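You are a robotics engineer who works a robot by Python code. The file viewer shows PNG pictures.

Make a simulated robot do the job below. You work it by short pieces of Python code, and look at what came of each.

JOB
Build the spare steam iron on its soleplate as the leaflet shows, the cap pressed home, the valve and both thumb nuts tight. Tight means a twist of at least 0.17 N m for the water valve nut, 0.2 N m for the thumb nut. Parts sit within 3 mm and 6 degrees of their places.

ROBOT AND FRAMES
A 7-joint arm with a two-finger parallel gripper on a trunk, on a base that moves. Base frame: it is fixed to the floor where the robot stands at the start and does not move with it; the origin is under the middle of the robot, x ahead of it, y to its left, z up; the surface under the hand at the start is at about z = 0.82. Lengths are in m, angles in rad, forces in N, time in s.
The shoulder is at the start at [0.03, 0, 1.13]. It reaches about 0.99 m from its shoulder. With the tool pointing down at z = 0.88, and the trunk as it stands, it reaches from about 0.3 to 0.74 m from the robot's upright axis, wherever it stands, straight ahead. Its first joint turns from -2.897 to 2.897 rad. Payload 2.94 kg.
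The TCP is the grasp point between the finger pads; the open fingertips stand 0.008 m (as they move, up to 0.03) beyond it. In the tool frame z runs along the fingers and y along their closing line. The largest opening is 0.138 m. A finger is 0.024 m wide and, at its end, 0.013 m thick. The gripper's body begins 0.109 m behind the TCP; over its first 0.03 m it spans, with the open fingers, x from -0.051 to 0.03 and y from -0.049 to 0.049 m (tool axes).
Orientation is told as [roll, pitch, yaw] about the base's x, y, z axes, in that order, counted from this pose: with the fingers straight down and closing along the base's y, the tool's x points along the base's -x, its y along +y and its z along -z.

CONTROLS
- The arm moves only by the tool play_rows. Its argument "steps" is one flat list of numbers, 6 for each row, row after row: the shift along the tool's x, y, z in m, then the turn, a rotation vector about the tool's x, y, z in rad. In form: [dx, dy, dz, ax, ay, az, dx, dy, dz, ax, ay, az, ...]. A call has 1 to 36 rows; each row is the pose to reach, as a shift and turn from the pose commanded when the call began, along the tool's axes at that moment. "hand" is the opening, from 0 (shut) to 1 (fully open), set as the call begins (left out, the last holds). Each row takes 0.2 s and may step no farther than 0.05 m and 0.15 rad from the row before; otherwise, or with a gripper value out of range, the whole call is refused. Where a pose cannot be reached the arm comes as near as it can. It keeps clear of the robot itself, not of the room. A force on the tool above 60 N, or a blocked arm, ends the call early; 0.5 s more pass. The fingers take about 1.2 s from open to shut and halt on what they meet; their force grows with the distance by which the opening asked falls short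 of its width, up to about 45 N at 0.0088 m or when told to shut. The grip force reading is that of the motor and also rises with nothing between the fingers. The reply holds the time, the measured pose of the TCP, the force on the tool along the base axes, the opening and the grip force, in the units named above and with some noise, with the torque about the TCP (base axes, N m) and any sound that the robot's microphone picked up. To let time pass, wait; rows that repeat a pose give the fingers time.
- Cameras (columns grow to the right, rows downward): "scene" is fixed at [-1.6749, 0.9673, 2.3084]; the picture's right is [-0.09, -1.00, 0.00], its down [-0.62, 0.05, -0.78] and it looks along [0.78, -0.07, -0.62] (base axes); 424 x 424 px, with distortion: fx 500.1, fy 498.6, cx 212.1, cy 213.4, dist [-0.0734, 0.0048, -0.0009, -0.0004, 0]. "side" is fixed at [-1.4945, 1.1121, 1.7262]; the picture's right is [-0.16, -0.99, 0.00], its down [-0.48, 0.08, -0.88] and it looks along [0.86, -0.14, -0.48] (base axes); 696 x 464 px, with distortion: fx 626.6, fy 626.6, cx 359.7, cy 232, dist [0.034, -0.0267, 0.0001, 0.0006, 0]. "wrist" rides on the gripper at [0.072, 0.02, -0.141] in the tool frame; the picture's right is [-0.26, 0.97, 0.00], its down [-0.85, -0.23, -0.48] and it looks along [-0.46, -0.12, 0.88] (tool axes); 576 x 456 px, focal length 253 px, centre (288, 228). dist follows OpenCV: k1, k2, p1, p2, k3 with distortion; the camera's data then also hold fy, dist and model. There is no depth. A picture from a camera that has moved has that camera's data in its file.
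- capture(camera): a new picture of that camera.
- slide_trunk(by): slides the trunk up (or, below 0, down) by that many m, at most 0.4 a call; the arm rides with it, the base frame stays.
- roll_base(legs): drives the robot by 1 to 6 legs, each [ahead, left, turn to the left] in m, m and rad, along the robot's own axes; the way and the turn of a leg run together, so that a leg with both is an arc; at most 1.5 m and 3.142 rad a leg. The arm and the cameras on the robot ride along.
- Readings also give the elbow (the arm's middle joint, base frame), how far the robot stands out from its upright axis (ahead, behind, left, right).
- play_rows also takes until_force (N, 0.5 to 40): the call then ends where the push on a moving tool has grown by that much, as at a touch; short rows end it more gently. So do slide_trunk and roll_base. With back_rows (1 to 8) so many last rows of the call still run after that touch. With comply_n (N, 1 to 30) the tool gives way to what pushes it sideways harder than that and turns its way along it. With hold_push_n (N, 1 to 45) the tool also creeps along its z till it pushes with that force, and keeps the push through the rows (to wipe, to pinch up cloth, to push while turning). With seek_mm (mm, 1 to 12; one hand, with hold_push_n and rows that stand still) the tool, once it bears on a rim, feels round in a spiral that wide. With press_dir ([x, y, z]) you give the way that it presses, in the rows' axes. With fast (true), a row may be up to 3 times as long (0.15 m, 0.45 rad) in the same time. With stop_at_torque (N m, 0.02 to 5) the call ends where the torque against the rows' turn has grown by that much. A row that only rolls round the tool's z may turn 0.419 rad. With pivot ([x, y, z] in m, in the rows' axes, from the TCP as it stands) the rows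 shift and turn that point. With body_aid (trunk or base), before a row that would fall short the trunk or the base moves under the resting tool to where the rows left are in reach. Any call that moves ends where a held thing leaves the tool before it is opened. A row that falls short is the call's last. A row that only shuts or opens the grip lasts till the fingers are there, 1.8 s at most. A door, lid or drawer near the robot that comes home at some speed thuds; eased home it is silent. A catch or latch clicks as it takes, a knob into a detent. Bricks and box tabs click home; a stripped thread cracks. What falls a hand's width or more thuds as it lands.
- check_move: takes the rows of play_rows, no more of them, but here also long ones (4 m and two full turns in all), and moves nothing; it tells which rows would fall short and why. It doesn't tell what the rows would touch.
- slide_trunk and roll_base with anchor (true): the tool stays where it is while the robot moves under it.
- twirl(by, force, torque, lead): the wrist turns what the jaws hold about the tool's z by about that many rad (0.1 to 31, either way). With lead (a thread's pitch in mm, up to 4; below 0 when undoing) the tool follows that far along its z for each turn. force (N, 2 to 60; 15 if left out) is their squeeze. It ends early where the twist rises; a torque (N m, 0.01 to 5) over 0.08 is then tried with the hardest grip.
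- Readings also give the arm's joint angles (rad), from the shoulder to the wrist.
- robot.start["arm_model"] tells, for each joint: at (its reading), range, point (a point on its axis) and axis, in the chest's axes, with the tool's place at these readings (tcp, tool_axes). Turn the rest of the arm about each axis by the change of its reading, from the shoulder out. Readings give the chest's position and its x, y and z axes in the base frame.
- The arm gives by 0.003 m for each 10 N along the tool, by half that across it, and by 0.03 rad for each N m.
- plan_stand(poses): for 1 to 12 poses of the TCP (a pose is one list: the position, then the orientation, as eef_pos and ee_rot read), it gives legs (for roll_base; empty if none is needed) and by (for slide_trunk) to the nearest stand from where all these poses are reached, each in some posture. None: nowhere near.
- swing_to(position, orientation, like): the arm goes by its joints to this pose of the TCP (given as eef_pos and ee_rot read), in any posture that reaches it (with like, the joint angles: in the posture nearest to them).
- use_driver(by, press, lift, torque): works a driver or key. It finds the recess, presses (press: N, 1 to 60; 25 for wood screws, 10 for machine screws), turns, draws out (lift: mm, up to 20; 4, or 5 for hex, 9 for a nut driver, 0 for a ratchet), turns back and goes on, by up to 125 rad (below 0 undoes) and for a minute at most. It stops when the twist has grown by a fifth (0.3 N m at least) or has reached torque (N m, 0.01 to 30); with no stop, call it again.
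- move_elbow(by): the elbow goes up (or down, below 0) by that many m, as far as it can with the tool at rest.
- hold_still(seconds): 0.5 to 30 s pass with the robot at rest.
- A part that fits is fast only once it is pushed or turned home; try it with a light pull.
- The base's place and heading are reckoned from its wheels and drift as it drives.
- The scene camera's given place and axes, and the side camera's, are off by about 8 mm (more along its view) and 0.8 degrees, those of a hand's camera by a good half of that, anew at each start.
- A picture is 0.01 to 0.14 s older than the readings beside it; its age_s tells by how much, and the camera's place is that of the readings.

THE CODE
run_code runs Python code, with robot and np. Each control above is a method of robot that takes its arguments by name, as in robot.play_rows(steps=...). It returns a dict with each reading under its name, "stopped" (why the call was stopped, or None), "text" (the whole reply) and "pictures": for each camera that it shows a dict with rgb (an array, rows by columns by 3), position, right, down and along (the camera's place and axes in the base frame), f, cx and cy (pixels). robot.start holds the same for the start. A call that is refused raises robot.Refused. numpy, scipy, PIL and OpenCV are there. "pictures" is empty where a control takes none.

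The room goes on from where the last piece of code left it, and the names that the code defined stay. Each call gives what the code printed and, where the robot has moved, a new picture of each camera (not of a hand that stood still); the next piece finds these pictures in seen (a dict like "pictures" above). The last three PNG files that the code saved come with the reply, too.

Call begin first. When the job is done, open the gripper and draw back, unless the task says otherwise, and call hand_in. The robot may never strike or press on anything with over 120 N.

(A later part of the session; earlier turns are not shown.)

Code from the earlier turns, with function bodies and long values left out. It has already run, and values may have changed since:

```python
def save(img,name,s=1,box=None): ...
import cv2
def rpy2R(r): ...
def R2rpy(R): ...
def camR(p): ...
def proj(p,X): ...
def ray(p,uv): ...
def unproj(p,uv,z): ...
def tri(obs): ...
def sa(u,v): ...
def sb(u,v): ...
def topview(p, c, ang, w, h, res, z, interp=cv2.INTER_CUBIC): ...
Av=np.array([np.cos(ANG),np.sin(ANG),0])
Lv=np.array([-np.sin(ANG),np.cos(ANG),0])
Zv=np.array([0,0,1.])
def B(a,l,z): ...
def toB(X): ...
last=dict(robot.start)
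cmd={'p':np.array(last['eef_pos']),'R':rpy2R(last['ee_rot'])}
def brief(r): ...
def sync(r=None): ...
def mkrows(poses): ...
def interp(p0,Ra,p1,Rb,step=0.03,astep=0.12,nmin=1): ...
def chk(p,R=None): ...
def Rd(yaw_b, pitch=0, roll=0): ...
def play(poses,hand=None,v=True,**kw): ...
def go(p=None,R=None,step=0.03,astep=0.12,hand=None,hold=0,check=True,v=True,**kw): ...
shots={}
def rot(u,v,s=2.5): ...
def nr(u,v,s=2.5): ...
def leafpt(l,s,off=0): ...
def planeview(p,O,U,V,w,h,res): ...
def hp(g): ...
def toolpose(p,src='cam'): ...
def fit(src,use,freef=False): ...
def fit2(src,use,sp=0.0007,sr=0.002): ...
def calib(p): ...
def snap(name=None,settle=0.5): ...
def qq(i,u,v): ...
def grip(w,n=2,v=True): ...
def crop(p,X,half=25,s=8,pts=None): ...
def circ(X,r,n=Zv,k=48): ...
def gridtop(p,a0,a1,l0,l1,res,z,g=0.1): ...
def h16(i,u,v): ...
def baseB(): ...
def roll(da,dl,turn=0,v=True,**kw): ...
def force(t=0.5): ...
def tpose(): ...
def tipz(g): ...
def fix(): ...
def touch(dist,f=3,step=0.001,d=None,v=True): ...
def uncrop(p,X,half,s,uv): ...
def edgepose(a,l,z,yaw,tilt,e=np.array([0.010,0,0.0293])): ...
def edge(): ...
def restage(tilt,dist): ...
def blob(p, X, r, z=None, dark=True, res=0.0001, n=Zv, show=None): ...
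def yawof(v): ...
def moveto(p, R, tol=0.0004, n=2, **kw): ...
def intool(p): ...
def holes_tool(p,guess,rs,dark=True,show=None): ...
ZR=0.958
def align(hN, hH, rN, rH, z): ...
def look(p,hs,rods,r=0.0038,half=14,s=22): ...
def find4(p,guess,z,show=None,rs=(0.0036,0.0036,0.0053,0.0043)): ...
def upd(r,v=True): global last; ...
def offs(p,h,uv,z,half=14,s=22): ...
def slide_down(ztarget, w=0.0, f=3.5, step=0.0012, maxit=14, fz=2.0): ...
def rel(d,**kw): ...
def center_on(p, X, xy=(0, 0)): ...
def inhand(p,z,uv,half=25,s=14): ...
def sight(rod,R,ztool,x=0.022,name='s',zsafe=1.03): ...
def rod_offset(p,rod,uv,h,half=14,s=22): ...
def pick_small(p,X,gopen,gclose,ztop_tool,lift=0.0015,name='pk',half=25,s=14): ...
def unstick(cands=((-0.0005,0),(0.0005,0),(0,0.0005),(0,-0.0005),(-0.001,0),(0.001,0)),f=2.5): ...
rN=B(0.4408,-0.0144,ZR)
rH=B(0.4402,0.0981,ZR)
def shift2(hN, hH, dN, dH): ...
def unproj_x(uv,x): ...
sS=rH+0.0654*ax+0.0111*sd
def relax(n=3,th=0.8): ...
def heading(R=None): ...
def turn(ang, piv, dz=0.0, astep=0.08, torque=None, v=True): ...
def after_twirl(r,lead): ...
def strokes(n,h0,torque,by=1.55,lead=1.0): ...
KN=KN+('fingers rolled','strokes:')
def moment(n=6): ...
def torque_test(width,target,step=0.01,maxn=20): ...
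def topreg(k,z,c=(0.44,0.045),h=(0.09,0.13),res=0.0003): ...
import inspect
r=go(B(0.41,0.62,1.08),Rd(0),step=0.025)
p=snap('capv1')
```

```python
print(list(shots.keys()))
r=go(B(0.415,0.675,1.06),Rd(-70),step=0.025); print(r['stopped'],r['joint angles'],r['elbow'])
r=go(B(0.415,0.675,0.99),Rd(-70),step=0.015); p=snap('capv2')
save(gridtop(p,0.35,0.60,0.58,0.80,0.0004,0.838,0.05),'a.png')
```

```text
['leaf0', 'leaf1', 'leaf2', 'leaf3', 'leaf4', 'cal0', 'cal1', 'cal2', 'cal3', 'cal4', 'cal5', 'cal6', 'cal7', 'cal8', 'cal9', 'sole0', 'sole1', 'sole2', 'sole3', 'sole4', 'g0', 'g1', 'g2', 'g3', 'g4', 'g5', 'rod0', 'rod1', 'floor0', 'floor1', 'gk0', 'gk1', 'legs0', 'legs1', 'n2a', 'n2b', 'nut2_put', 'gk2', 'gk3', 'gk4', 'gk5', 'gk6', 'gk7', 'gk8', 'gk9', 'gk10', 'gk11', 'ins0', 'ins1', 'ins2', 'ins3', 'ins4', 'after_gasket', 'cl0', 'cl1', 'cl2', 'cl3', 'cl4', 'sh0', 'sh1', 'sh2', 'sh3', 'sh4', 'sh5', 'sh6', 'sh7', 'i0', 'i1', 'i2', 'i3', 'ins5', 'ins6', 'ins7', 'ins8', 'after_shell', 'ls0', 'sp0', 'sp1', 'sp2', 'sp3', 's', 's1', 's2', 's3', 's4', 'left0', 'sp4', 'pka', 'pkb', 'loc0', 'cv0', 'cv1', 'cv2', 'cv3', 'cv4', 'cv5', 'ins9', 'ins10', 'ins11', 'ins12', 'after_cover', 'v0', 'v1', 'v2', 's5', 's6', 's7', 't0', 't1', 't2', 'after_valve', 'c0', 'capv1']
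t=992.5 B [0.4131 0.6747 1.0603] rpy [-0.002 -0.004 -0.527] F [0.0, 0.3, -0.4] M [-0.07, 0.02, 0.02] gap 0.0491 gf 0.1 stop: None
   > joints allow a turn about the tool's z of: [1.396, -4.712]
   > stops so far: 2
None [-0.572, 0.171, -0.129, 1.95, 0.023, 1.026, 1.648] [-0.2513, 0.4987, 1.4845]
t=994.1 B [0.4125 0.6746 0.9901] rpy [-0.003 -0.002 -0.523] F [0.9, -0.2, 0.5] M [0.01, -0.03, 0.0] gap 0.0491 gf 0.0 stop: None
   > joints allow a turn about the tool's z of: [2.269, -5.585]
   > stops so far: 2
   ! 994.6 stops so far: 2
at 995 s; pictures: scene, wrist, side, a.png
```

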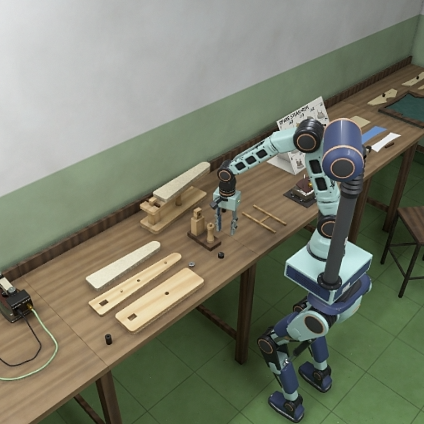

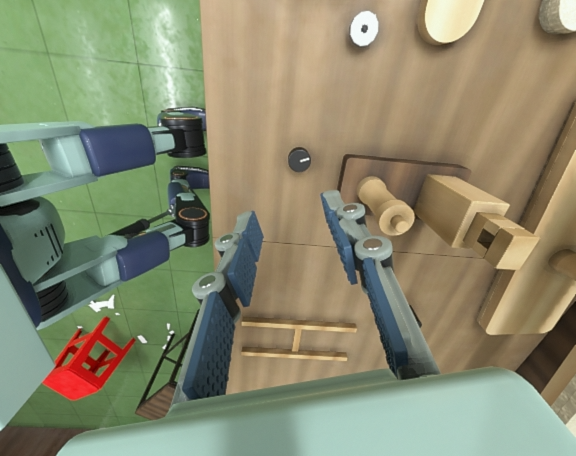

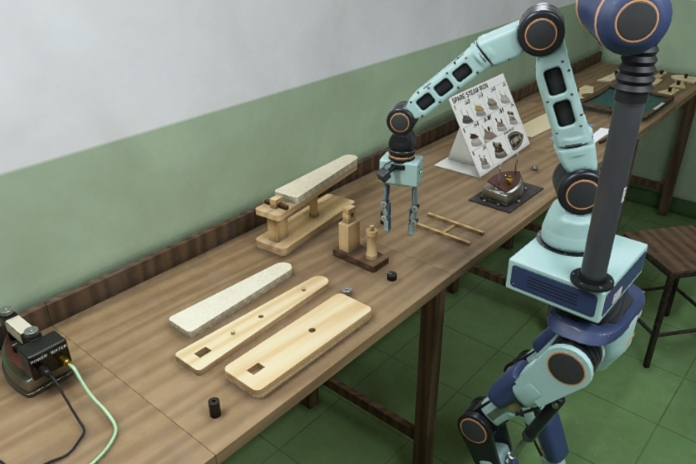

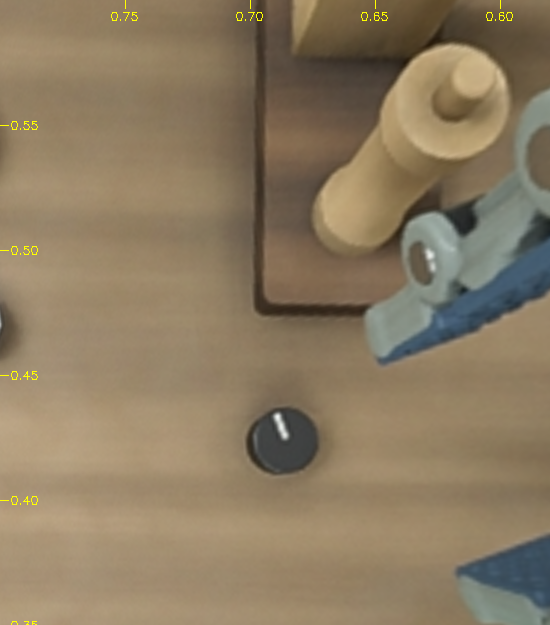

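```python
ims=[shots[k]['rgb'] for k in ('leaf1','leaf2','leaf3','leaf4')]
save(np.vstack([np.hstack(ims[:2]),np.hstack(ims[2:])]),'a.png')
row=[]
for k in ('after_cover','s5','s6','after_valve'):
    try: row.append(crop(shots[k],sS,14,14,None))
    except Exception as e: print(k,e)
save(np.hstack(row),'b.png')
```

```text
at 995 s; pictures: a.png, b.png
```

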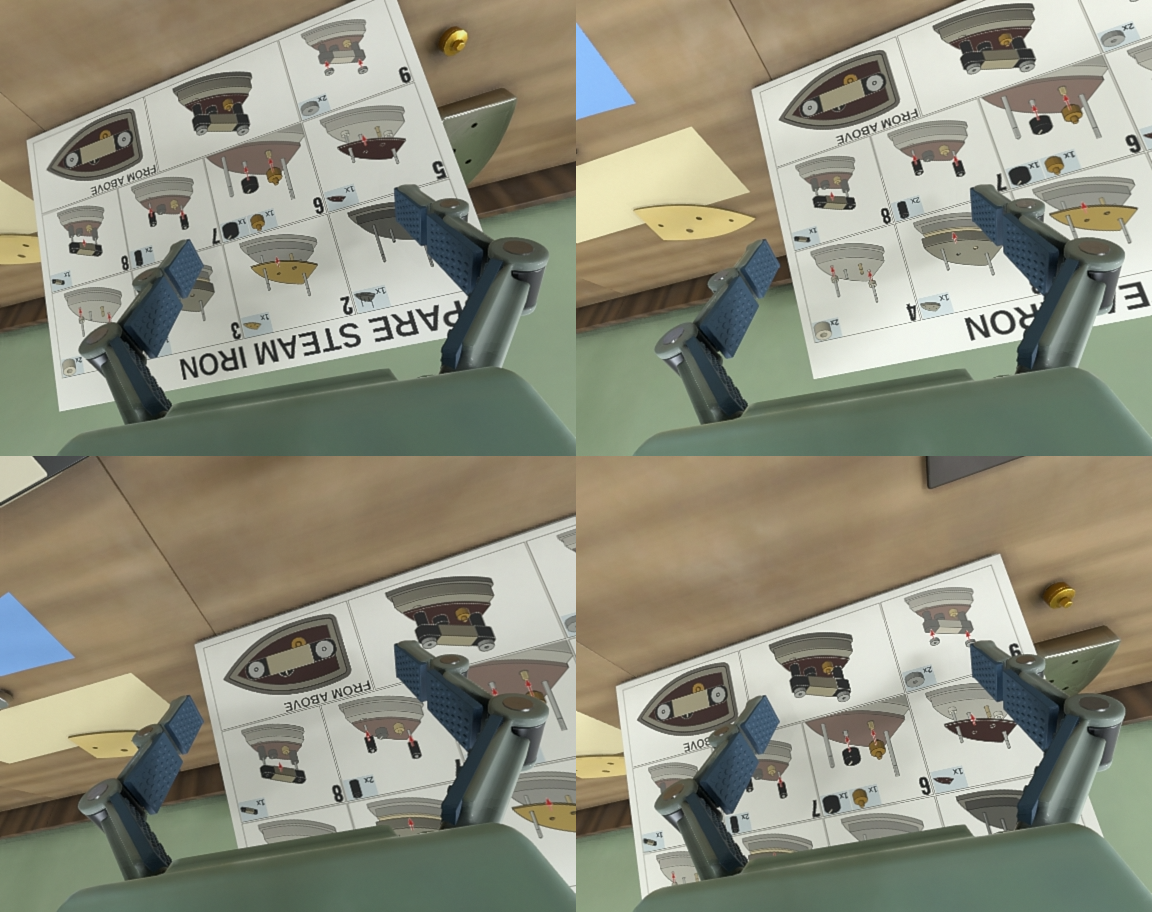

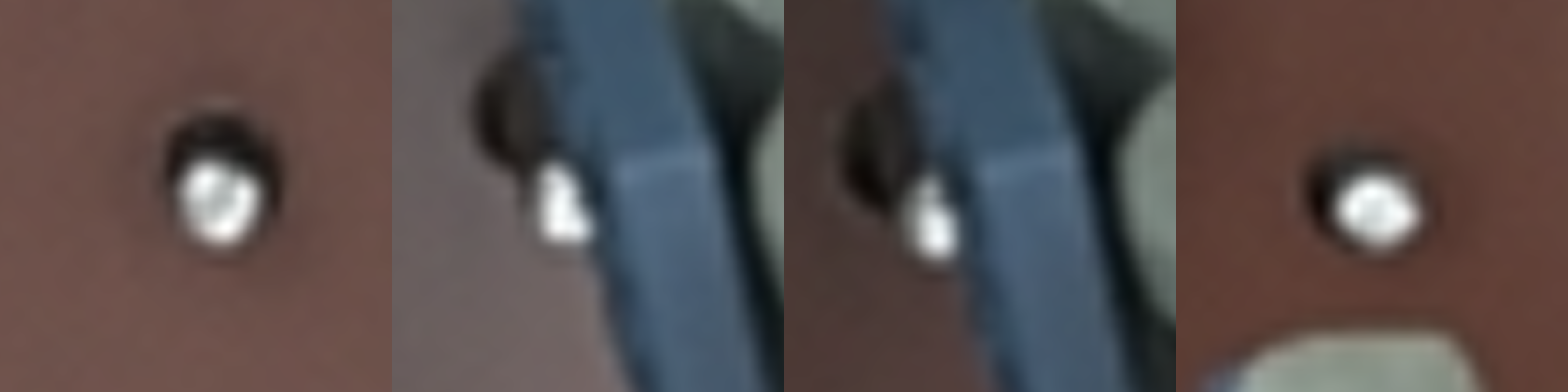

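```python
def z(im,u0,v0,u1,v1,s): return cv2.resize(im[v0:v1,u0:u1][::-1,::-1].copy(),None,fx=s,fy=s,interpolation=cv2.INTER_LANCZOS4)
A=z(shots['leaf2']['rgb'],190,35,340,155,5); Bm=z(shots['leaf3']['rgb'],210,145,360,265,5)
C=z(shots['leaf2']['rgb'],400,60,550,180,5); D=z(shots['leaf2']['rgb'],330,0,480,120,5)
save(np.vstack([np.hstack([A,Bm]),np.hstack([C,D])]),'a.png')
```

```text
at 995 s; pictures: a.png
```

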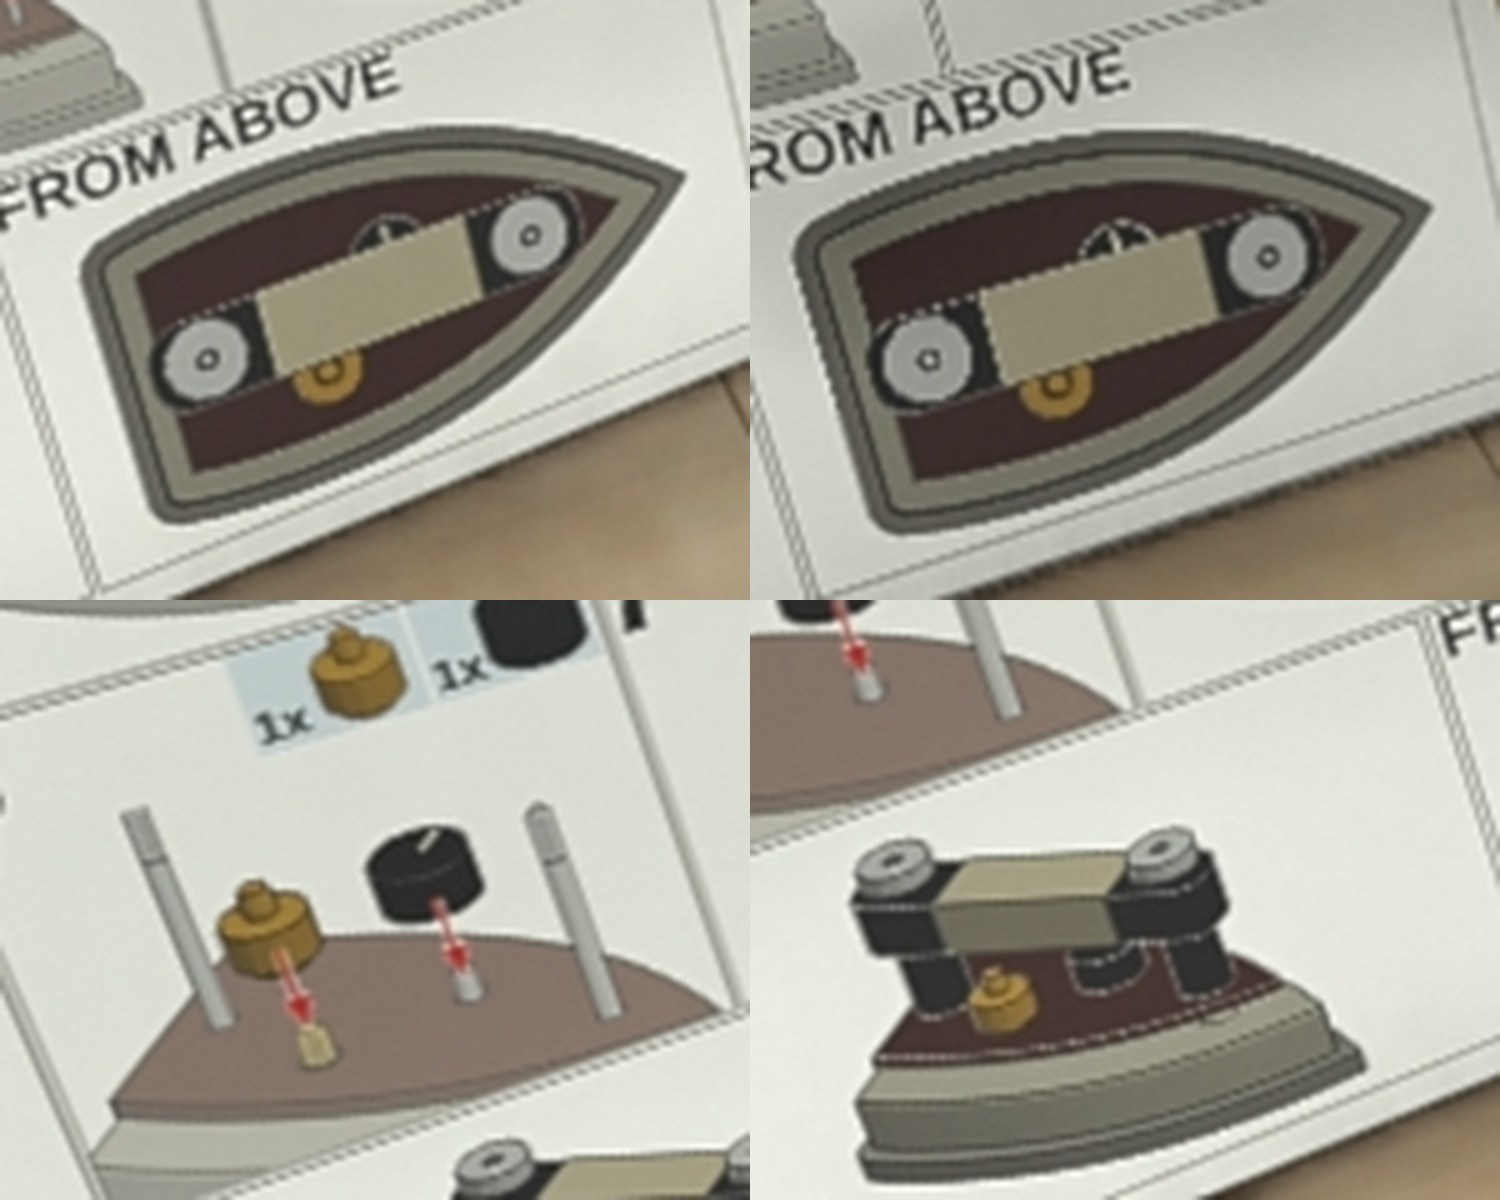

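```python
grip(0.040,v=False)
r=go(B(0.423,0.686,0.96),Rd(-70),step=0.012)
r=go(B(0.423,0.686,0.89),Rd(-70),step=0.012); p=snap('capv3')
save(np.hstack([gridtop(p,0.395,0.455,0.655,0.715,0.0001,0.836,0.01),gridtop(shots['capv2'],0.395,0.455,0.655,0.715,0.0001,0.836,0.01)]),'a.png')
```

```text
! 995.4 stops so far: 2
t=996.4 B [0.4215 0.6851 0.9599] rpy [-0.005 -0.004 -0.523] F [-0.9, 0.6, 0.3] M [0.0, 0.0, 0.03] gap 0.0406 gf 0.1 stop: None
   > joints allow a turn about the tool's z of: [2.269, -5.585]
   > stops so far: 2
t=997.9 B [0.4227 0.6833 0.893 ] rpy [-0.003 -0.002 -0.523] F [0.0, 0.3, 0.0] M [-0.03, 0.01, -0.01] gap 0.0406 gf 0.1 stop: None
   > joints allow a turn about the tool's z of: [2.269, -5.585]
   > stops so far: 2
   ! 998.4 stops so far: 2
at 998 s; pictures: scene, wrist, side, a.png
```

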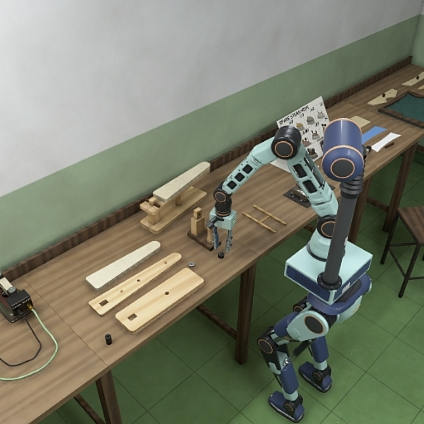

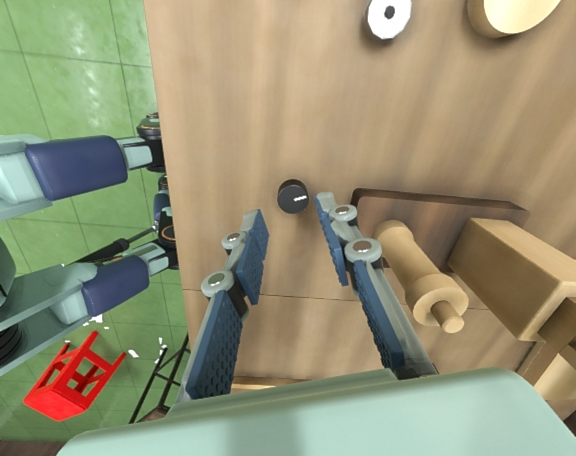

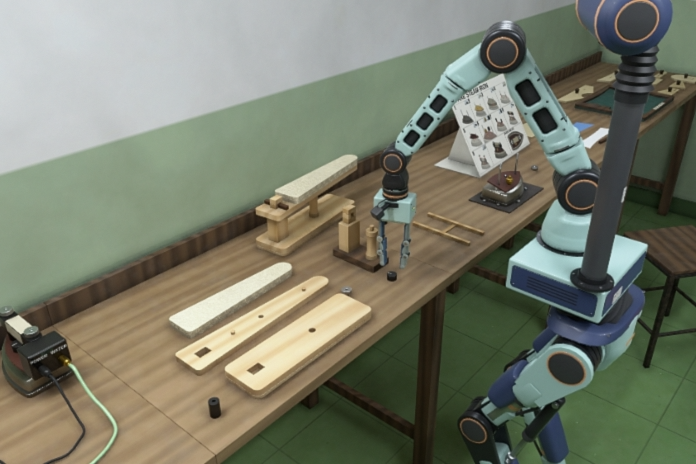

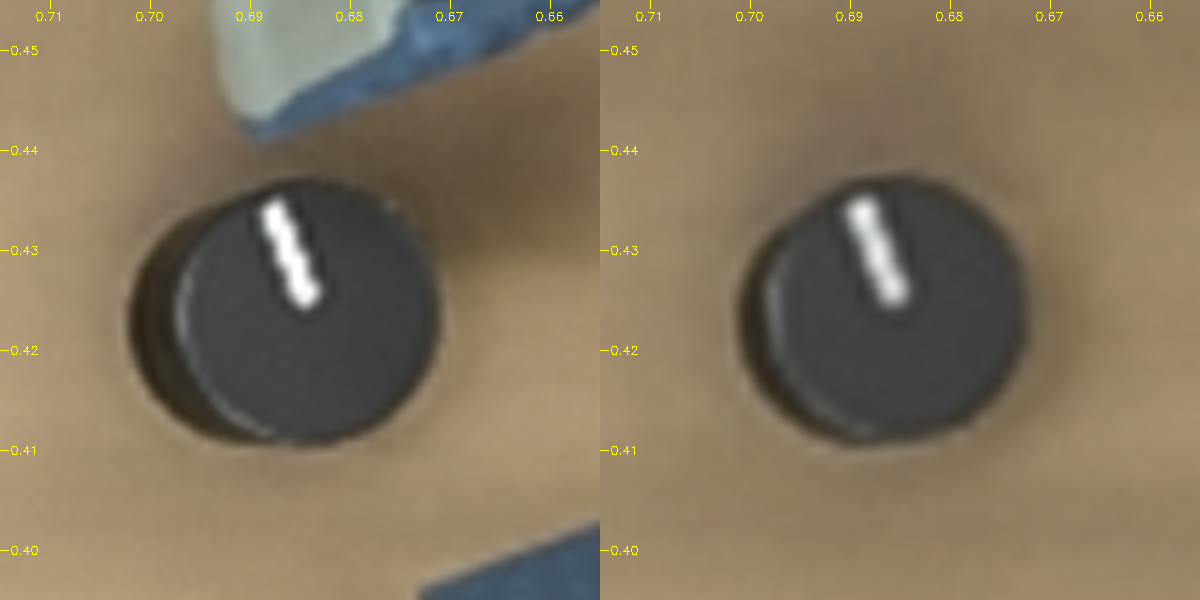

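```python
X=B(0.4238,0.6846,0.837)
pick_small(p,X,0.036,0.013,0.0175,lift=0.004)
```

```text
shift [0.0003 0.0029 0.    ]
   ! 999.0 stops so far: 2
   ! 999.8 stops so far: 2
   ! 1001.2 stops so far: 2
   ! 1003.2 stops so far: 2
TOUCH stopped in row 7: the force on the tool  at [0.4249 0.6858 0.8492] F [0.3, -0.3, 1.2] M [-0.01, 0.0, 0.01] gap 0.0364 []
   ! 1003.8 stops so far: 2
t=1004.9 B [0.424  0.6875 0.8539] rpy [-0.003 -0.002 -0.523] F [-0.1, 0.8, -1.0] M [0.01, -0.02, 0.01] gap 0.0267 gf 45.3 stop: None
   > mean force: [-0.02, -0.12, 0.06]
   > joints allow a turn about the tool's z of: [2.269, -5.585]
   > stops so far: 2
   ! 1005.4 stops so far: 2
   ! 1006.7 stops so far: 2
   ! 1007.2 stops so far: 2
at 1007 s; pictures: scene, wrist, side, a.png
```

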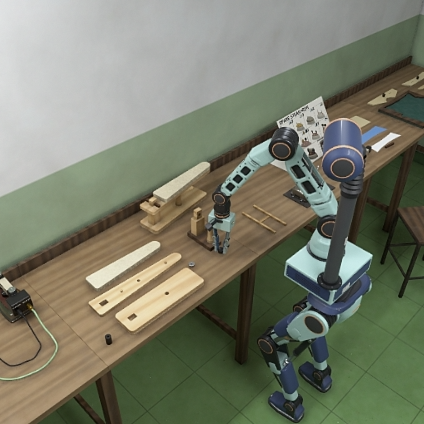

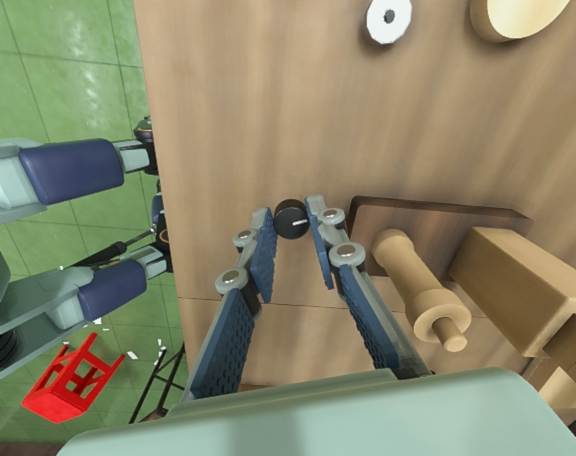

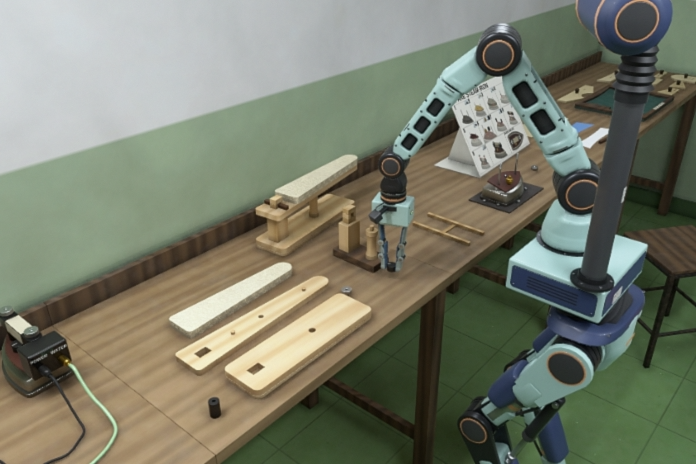

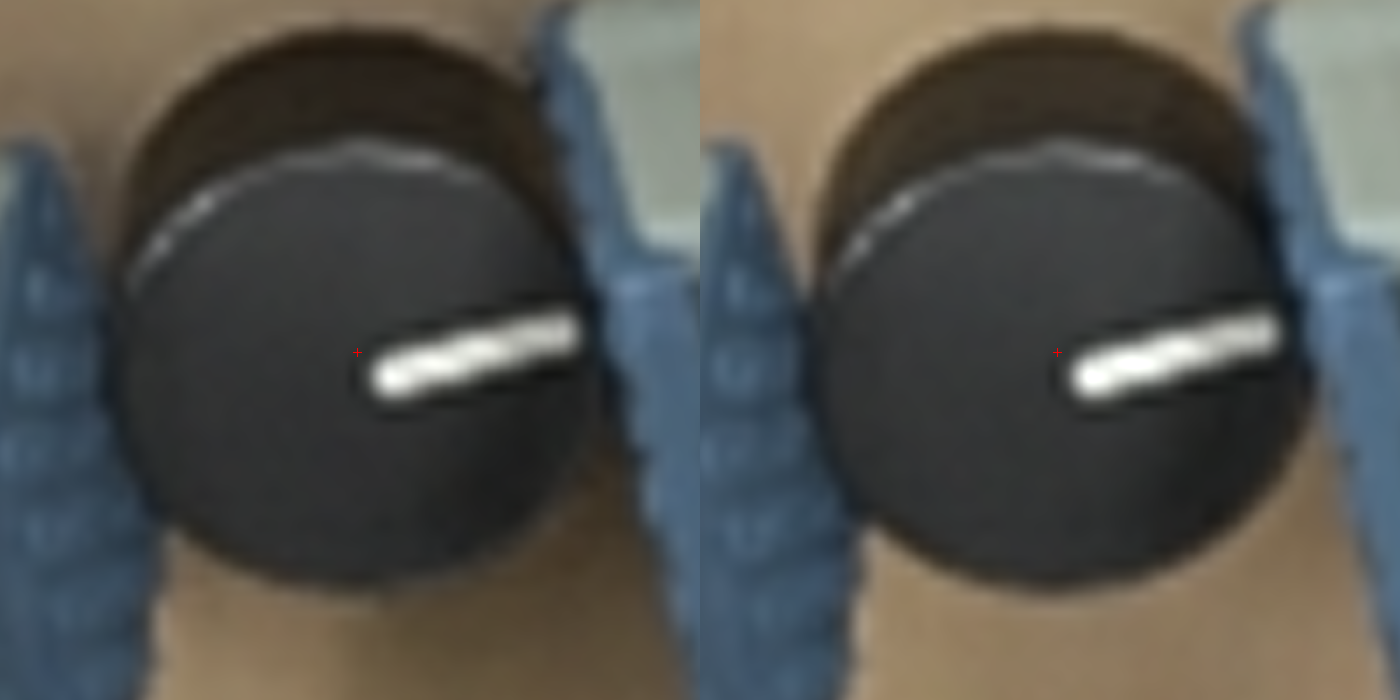

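```python
from scipy.optimize import least_squares
q=intool(shots['pkb']); c0=np.array([0,0,0.0175])
top=[(357,140),(205,195),(130,290),(170,520),(260,578),(360,592),(470,570),(560,500),(605,400),(480,168)]
bot=[(360,27),(260,50),(180,105),(130,190),(450,42),(530,90)]
T=[uncrop(q,c0,25,14,u) for u in top]; Bt=[uncrop(q,c0,25,14,u) for u in bot]
def res(x):
    e=[np.linalg.norm(unproj(q,u,x[2])[:2]-x[:2])-x[3] for u in T]+[np.linalg.norm(unproj(q,u,0.0335)[:2]-x[:2])-x[3] for u in Bt]
    return np.array(e)*1000
s=least_squares(res,[0,0,0.0175,0.0133],x_scale=0.001); print(s.x,s.fun.round(2))
hC=s.x[:2].copy(); zt=s.x[2]
m0=unproj(q,uncrop(q,c0,25,14,(390,378)),zt-0.0003); m1=unproj(q,uncrop(q,c0,25,14,(565,329)),zt-0.0003); print(m0,m1,np.degrees(np.arctan2(*(m1-m0)[[0,1]])))
rel(0.08*Zv,step=0.015); r=go(B(0.41,0.66,1.06),Rd(-70),step=0.02)
```

```text
[-0.0016 -0.0001  0.0179  0.013 ] [ 0.23 -0.03 -0.16  0.18  0.22 -0.01  0.03 -0.17 -0.31  0.05  0.02 -0.17 -0.16 -0.08  0.12  0.23]
[-0.002   0.0013  0.0176] [-0.0016  0.0106  0.0176] 2.174720599231057
   ! 1008.7 stops so far: 2
t=1010.4 B [0.4087 0.6579 1.0605] rpy [-0.001 -0.003 -0.523] F [0.7, -0.3, -0.2] M [-0.03, 0.03, 0.02] gap 0.0267 gf 45.2 stop: None
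   > joints allow a turn about the tool's z of: [1.396, -4.712]
   > stops so far: 2
at 1010 s; pictures: scene, wrist, side
```

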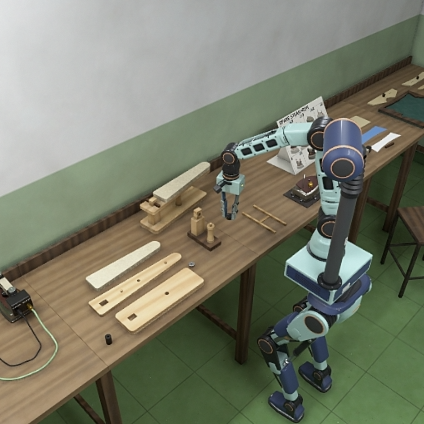

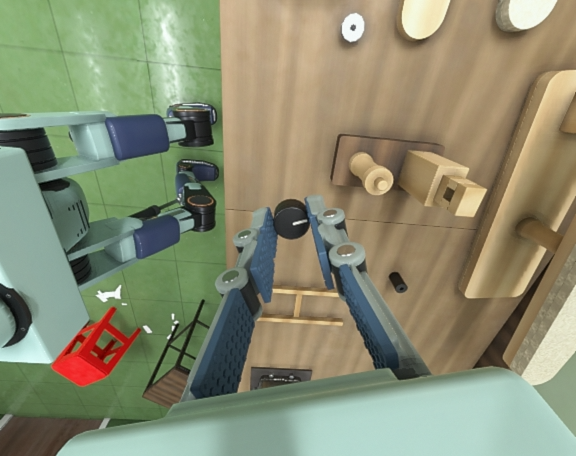

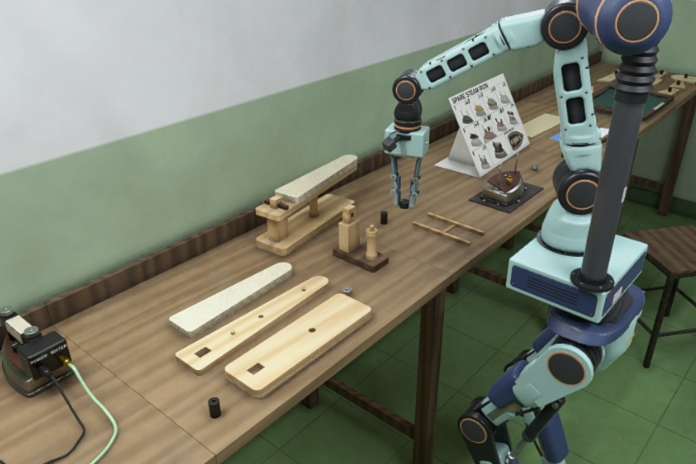

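```python
r=go(B(0.44,0.47,1.06),Rd(-90),step=0.025); print(r['stopped'],r['joint angles'])
r=roll(0.0,-0.40); force(); fix()
r=go(B(0.445,-0.03,1.04),Rd(-90),step=0.02); p=snap('capi0')
save(np.hstack([crop(p,X,18,12,[X]) for X in (rN,sS,rH)]),'a.png')
```

```text
t=1012.4 B [0.4408 0.4706 1.0601] rpy [ 0.002 -0.001 -0.873] F [-0.3, 0.4, -0.3] M [-0.01, -0.01, -0.02] gap 0.0267 gf 44.6 stop: None
   > joints allow a turn about the tool's z of: [1.571, -4.538]
   > stops so far: 2
None [-0.274, 0.145, -0.363, 1.993, 0.059, 1.012, 1.442]
   ! 1016.3 stops so far: 2
dt 3.90 (array([0.0152, 0.0991]), np.float64(-0.12213745889470516)) cmd err [-0.0015  0.0017  0.0012]
t=1016.3 B [0.442  0.0709 1.0593] rpy [ 0.001  0.    -0.868] F [0.3, -0.7, 0.0] M [0.03, 0.03, -0.02] gap 0.0267 gf 44.8 stop: None
   > stops so far: 2
   ! 1016.8 stops so far: 2
t=1018.4 B [ 0.4464 -0.0324  1.0418] rpy [ 0.001  0.    -0.868] F [0.4, -0.2, 0.4] M [0.02, -0.01, -0.02] gap 0.0267 gf 45.3 stop: None
   > joints allow a turn about the tool's z of: [2.793, -4.363]
   > stops so far: 2
   ! 1018.9 stops so far: 2
at 1019 s; pictures: scene, wrist, side, a.png
```

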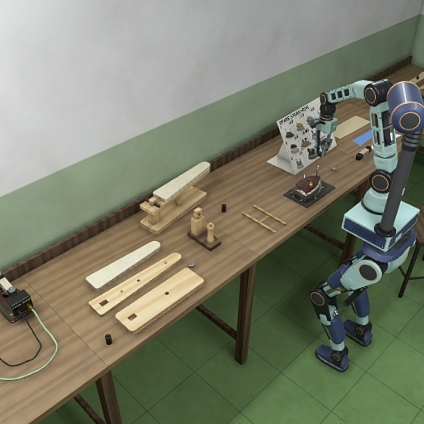

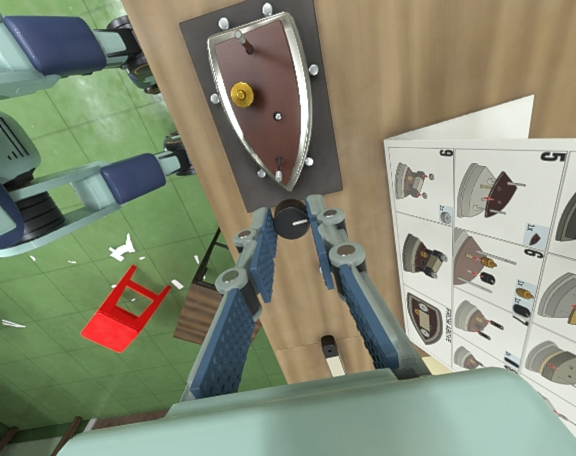

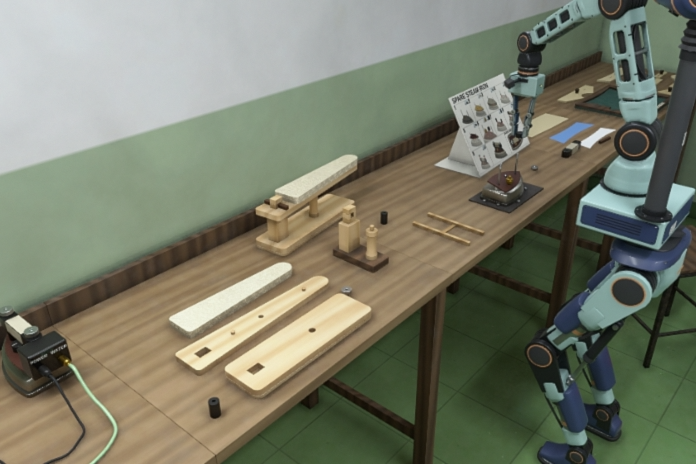

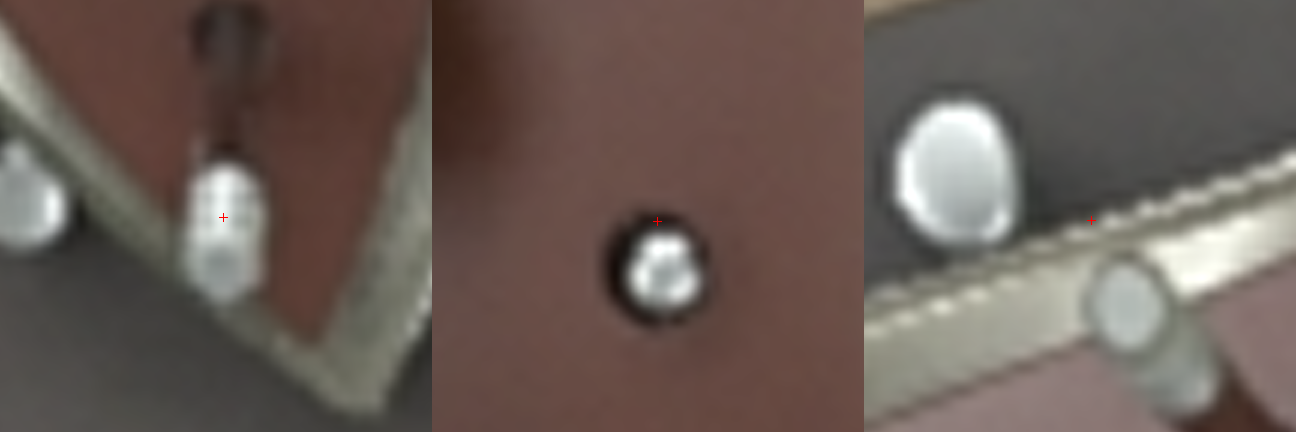

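```python
rN2=unproj(p,uncrop(p,rN,18,12,(222,268)),ZR); sS2=unproj(p,uncrop(p,sS,18,12,(663-432,275)),0.892); rH2=unproj(p,uncrop(p,rH,18,12,(1125-864,303)),ZR)
print(toB(rN2),toB(sS2),toB(rH2))
rN,sS,rH=rN2,sS2,rH2
d=toB(rH)-toB(rN); print('axis',np.degrees(np.arctan2(d[1],d[0])),np.linalg.norm(d))
p=sight(sS,Rd(-90),0.0335+0.004,x=0.019,name='capi1')
```

```text
[ 0.4396 -0.0183  0.958 ] [0.451  0.0284 0.892 ] [0.4408 0.0938 0.958 ]
axis 89.40668601046049 0.11209129178356529
   ! 1019.8 stops so far: 2
   ! 1021.9 stops so far: 2
   ! 1022.4 stops so far: 2
at 1022 s; pictures: scene, wrist, side, a.png
```

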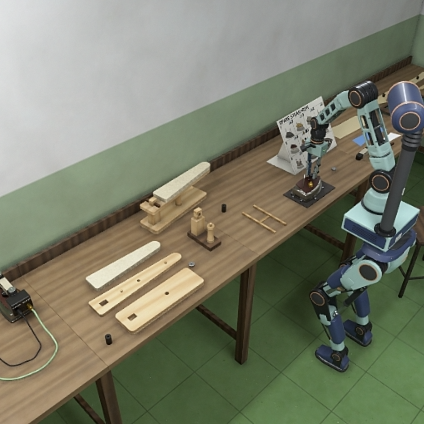

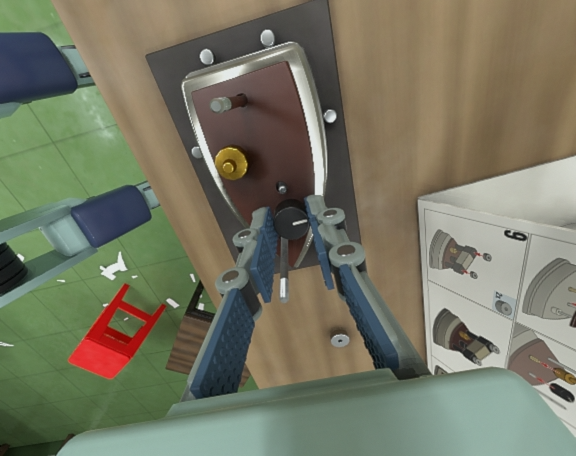

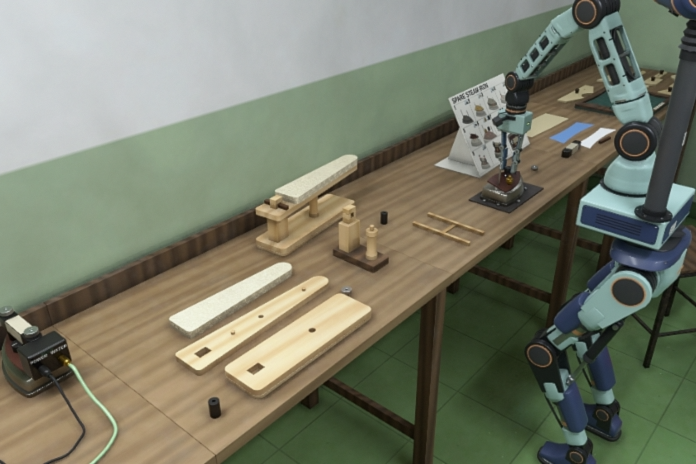

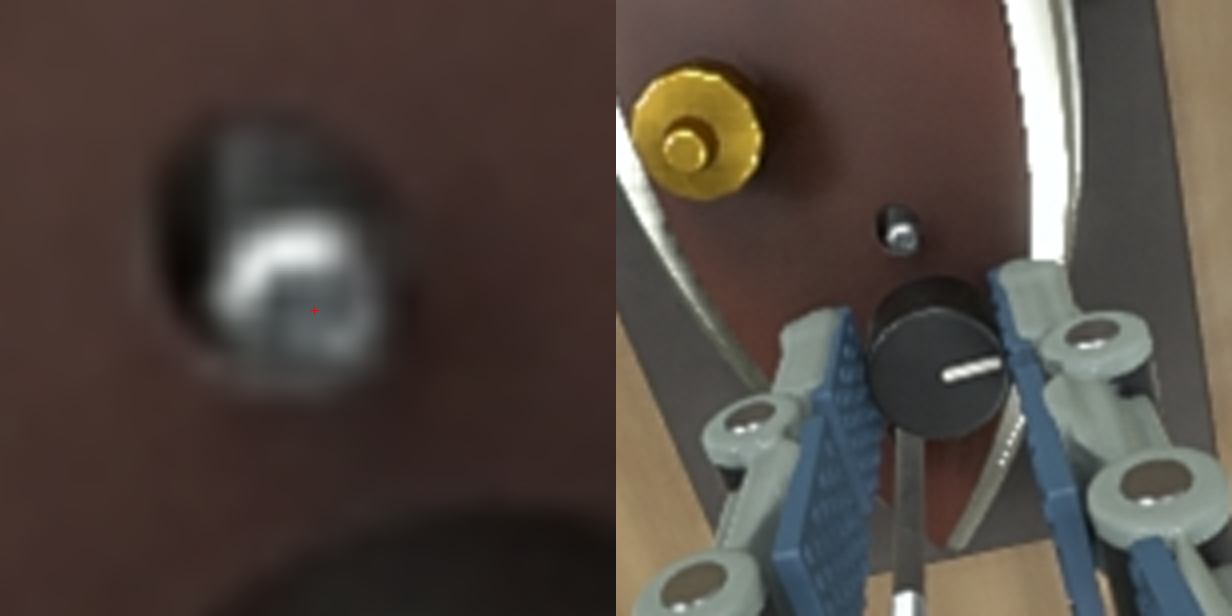

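```python
d=rod_offset(p,sS,(302,316),hC); print(d); rel(d,step=0.006); print(force())
r=touch(0.016,f=3,step=0.0007); print(r['text']); print(force(), toB(tpose()[0]))
```

```text
rod in tool [ 0.0178 -0.0018  0.0378] world [0.4505 0.0283 0.892 ]
[-0.0137  0.0138  0.    ]
   ! 1023.7 stops so far: 2
   ! 1024.2 stops so far: 2
[-0.22  0.29 -0.43]
   ! 1026.3 stops so far: 2
TOUCH stopped in row 8: the force on the tool  at [0.4498 0.0288 0.9269] F [-0.1, 0.3, 0.1] M [-0.01, -0.02, -0.02] gap 0.0267 []
time: 1026.3
eef_pos: [0.3265, 0.3107, 0.926]
ee_rot: [0.001, -0.002, -0.868]
wrist_force: [-0.1, 0.3, 0.1]
moment: [-0.01, -0.02, -0.02]
finger_gap: 0.0267
grip_force: 45.2
joint angles: [-0.136, 0.415, -0.351, 2.096, 0.225, 0.665, 1.196]
elbow: [0.0971, 0.2253, 1.4511]
joints allow a turn about the tool's z of: [2.618, -5.411]
trunk travel left (down, up): [-0.357, 0.097]
robot x, y, heading: [-0.0512, 0.0869, 0.696]
stands out: [0.485, 0.283, 0.286, 0.283]
chest position: [-0.0527, 0.086, 1.1361]
chest axes: [[0.7699, 0.6381, 0.0], [-0.6381, 0.7699, 0.0], [0.0, 0.0, 1.0]]
stops so far: 2
stopped in row 8: the force on the tool changed by as much as was asked; the commanded pose now lies on the row's line, as far along as the tool got
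   ! 1026.8 stops so far: 2
[0.15 0.02 0.11] [0.4498 0.0288 0.9269]
at 1027 s; pictures: scene, wrist, side
```

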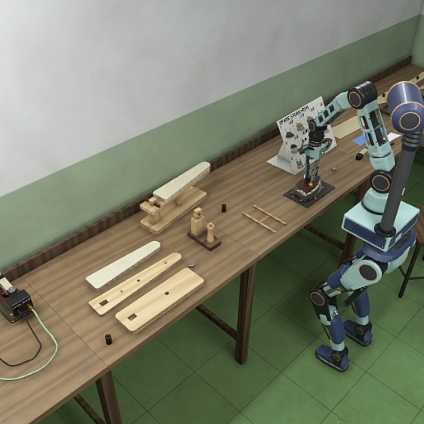

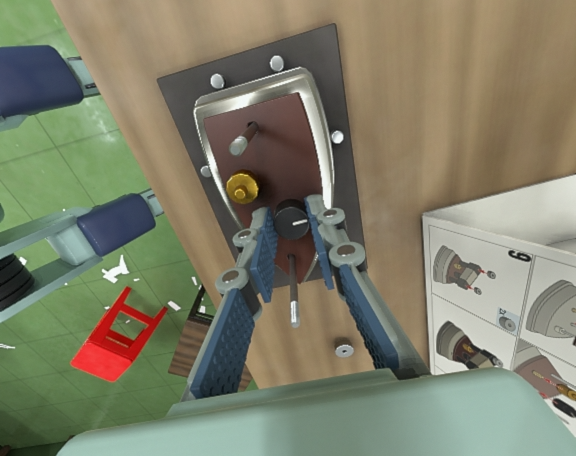

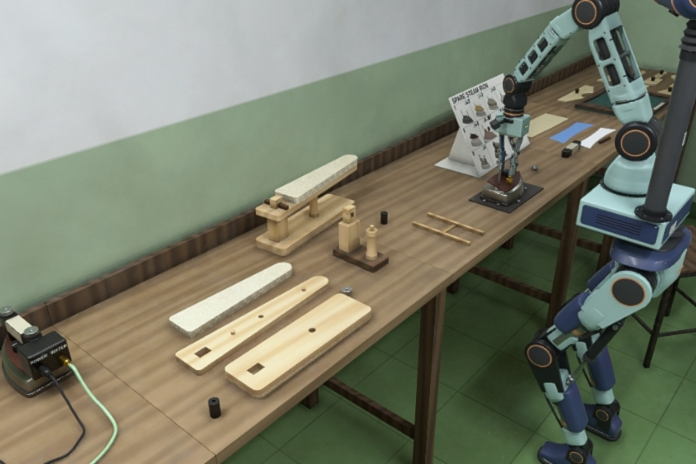

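```python
def zm(n=1):
    zs=[];Fs=[];Ms=[]
    for i in range(n):
        F=force(0.5); Fs.append(F); zs.append((tpose()[0][2]*2+last['eef_pos'][2])/3); Ms.append(last['moment'])
    return np.mean(zs),np.mean(Fs,0),np.mean(Ms,0)
def snd(r): return [l for l in r['text'].split('\n') if not l.startswith(KN)]
import io,contextlib
def quiet(f,*a,**k):
    with contextlib.redirect_stdout(io.StringIO()): return f(*a,**k)
def press_steps(n,dz=0.0006,fmax=12):
    for k in range(n):
        r=quiet(go,cmd['p']-dz*Zv,check=False,v=False); s=snd(r)
        z,F,M=quiet(zm); print('cmd %.4f z %.4f F(a,l,z)'%(cmd['p'][2],z),toB(F).round(1),'gap',last['finger_gap'],[x for x in s if 'stops so far' not in x])
        if F[2]>fmax: break
press_steps(6,fmax=8)
```

```text
cmd 0.9243 z 0.9266 F(a,l,z) [-0.4 -0.1  2.9] gap 0.0267 []
cmd 0.9237 z 0.9266 F(a,l,z) [-0.5 -0.   2.3] gap 0.0267 []
cmd 0.9231 z 0.9266 F(a,l,z) [-0.5  0.4  5.2] gap 0.0267 []
cmd 0.9225 z 0.9257 F(a,l,z) [0.5 1.2 5. ] gap 0.0267 []
cmd 0.9219 z 0.9259 F(a,l,z) [-0.2  0.3  5.3] gap 0.0267 []
cmd 0.9213 z 0.9258 F(a,l,z) [-0.8  0.7  7.4] gap 0.0267 []
at 1032 s; pictures: scene, wrist, side
```

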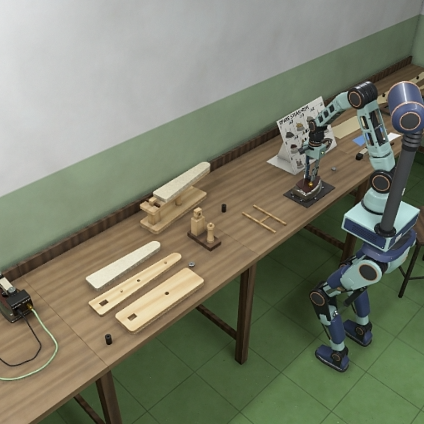

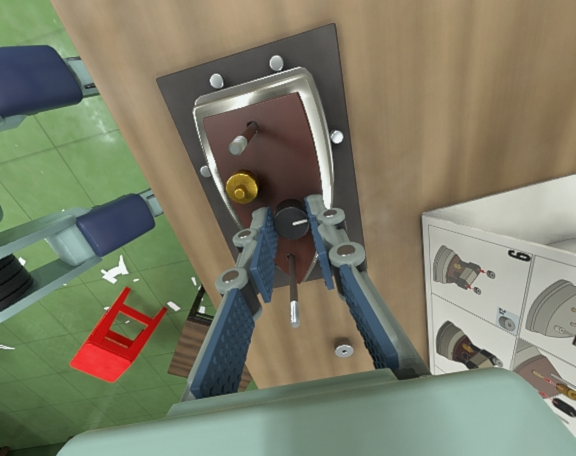

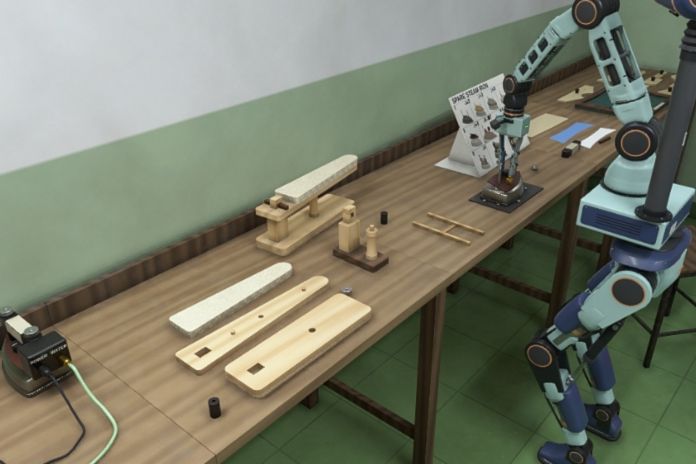

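```python
quiet(go,cmd['p']+0.0016*Zv,check=False,v=False); z,F,M=quiet(zm,2); print(z,toB(F).round(1))
pc=cmd['p'].copy()
for nm,dv in (('+a',Av),('-a',-Av),('+l',Lv),('-l',-Lv)):
    for s in (0.001,0.002):
        quiet(go,pc+dv*s,check=False,v=False); z,F,M=quiet(zm); print(nm,s,'z %.4f'%z,toB(F).round(1),toB(tpose()[0]))
    quiet(go,pc,check=False,v=False)
z,F,M=quiet(zm,2); print(z,toB(F).round(1))
```

```text
0.9258975210853047 [-0.5  0.3  4.7]
+a 0.001 z 0.9262 [-1.   1.5  5.2] [0.4504 0.0277 0.9262]
+a 0.002 z 0.9268 [-2.  -0.1  4.8] [0.4506 0.0279 0.9268]
-a 0.001 z 0.9264 [ 1.  -0.6  2.6] [0.4488 0.0287 0.9264]
-a 0.002 z 0.9264 [0.5 0.  2.4] [0.4487 0.0287 0.9264]
+l 0.001 z 0.9266 [-0.6 -1.   3. ] [0.4494 0.0285 0.9267]
+l 0.002 z 0.9265 [-1.  -1.   5.6] [0.4495 0.0287 0.9266]
-l 0.001 z 0.9258 [-0.8  1.1  5.9] [0.4481 0.0284 0.9256]
-l 0.002 z 0.9256 [0.  1.9 5.8] [0.4489 0.0281 0.9252]
0.9257145026723277 [-0.7 -1.   5.5]
at 1043 s; pictures: scene, wrist, side
```

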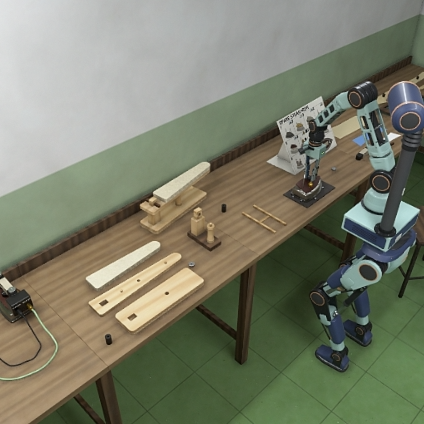

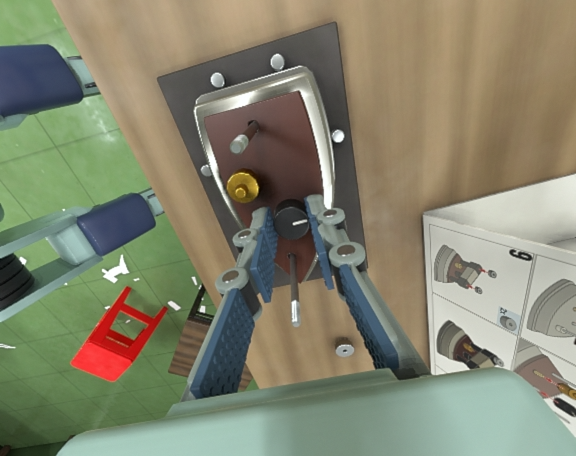

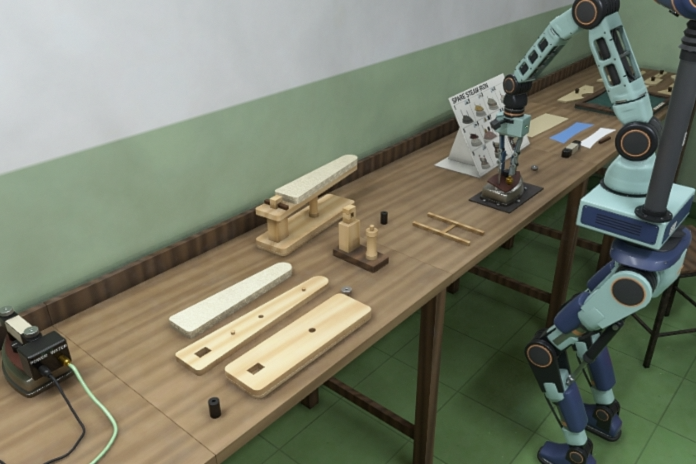

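```python
z0=tpose()[0].copy()
r=robot.play_rows(steps=[0.0]*6*8,hold_push_n=20,seek_mm=3); quiet(upd,r,False); print(r['text']); 
z,F,M=quiet(zm,2); print(z,toB(F).round(1),toB(tpose()[0]),toB(z0))
p=quiet(snap,'capi2'); save(np.hstack([crop(intool(shots[k]),np.array([0,0,0.0175]),35,10,[np.array([0,0,0.0175])]) for k in ('capi1','capi2')]),'a.png')
```

```text
time: 1048.2
eef_pos: [0.324, 0.3126, 0.9229]
ee_rot: [0.027, 0.006, -0.871]
wrist_force: [-2.5, -1.1, 6.3]
mean force: [-0.7, -0.8, 8.96]
moment: [-0.01, 0.02, 0.03]
finger_gap: 0.0273
grip_force: 44.5
joint angles: [-0.122, 0.412, -0.339, 2.117, 0.248, 0.625, 1.175]
elbow: [0.1006, 0.2241, 1.454]
joints allow a turn about the tool's z of: [2.618, -5.411]
the tool went since the first touch: [-0.0004, 0.0022, -0.004]
trunk travel left (down, up): [-0.357, 0.097]
robot x, y, heading: [-0.0512, 0.0869, 0.696]
stands out: [0.479, 0.283, 0.286, 0.283]
chest position: [-0.0533, 0.0856, 1.136]
chest axes: [[0.7699, 0.6381, 0.0008], [-0.6381, 0.7699, -0.0001], [-0.0007, -0.0004, 1.0]]
stops so far: 2
stopped in row 8: it sank and bears again, or is held from two sides; the commanded pose is now the measured one
0.9219435045207234 [-2.9  1.   6.4] [0.4514 0.0289 0.9214] [0.4509 0.028  0.9255]
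at 1050 s; pictures: scene, wrist, side, a.png
```

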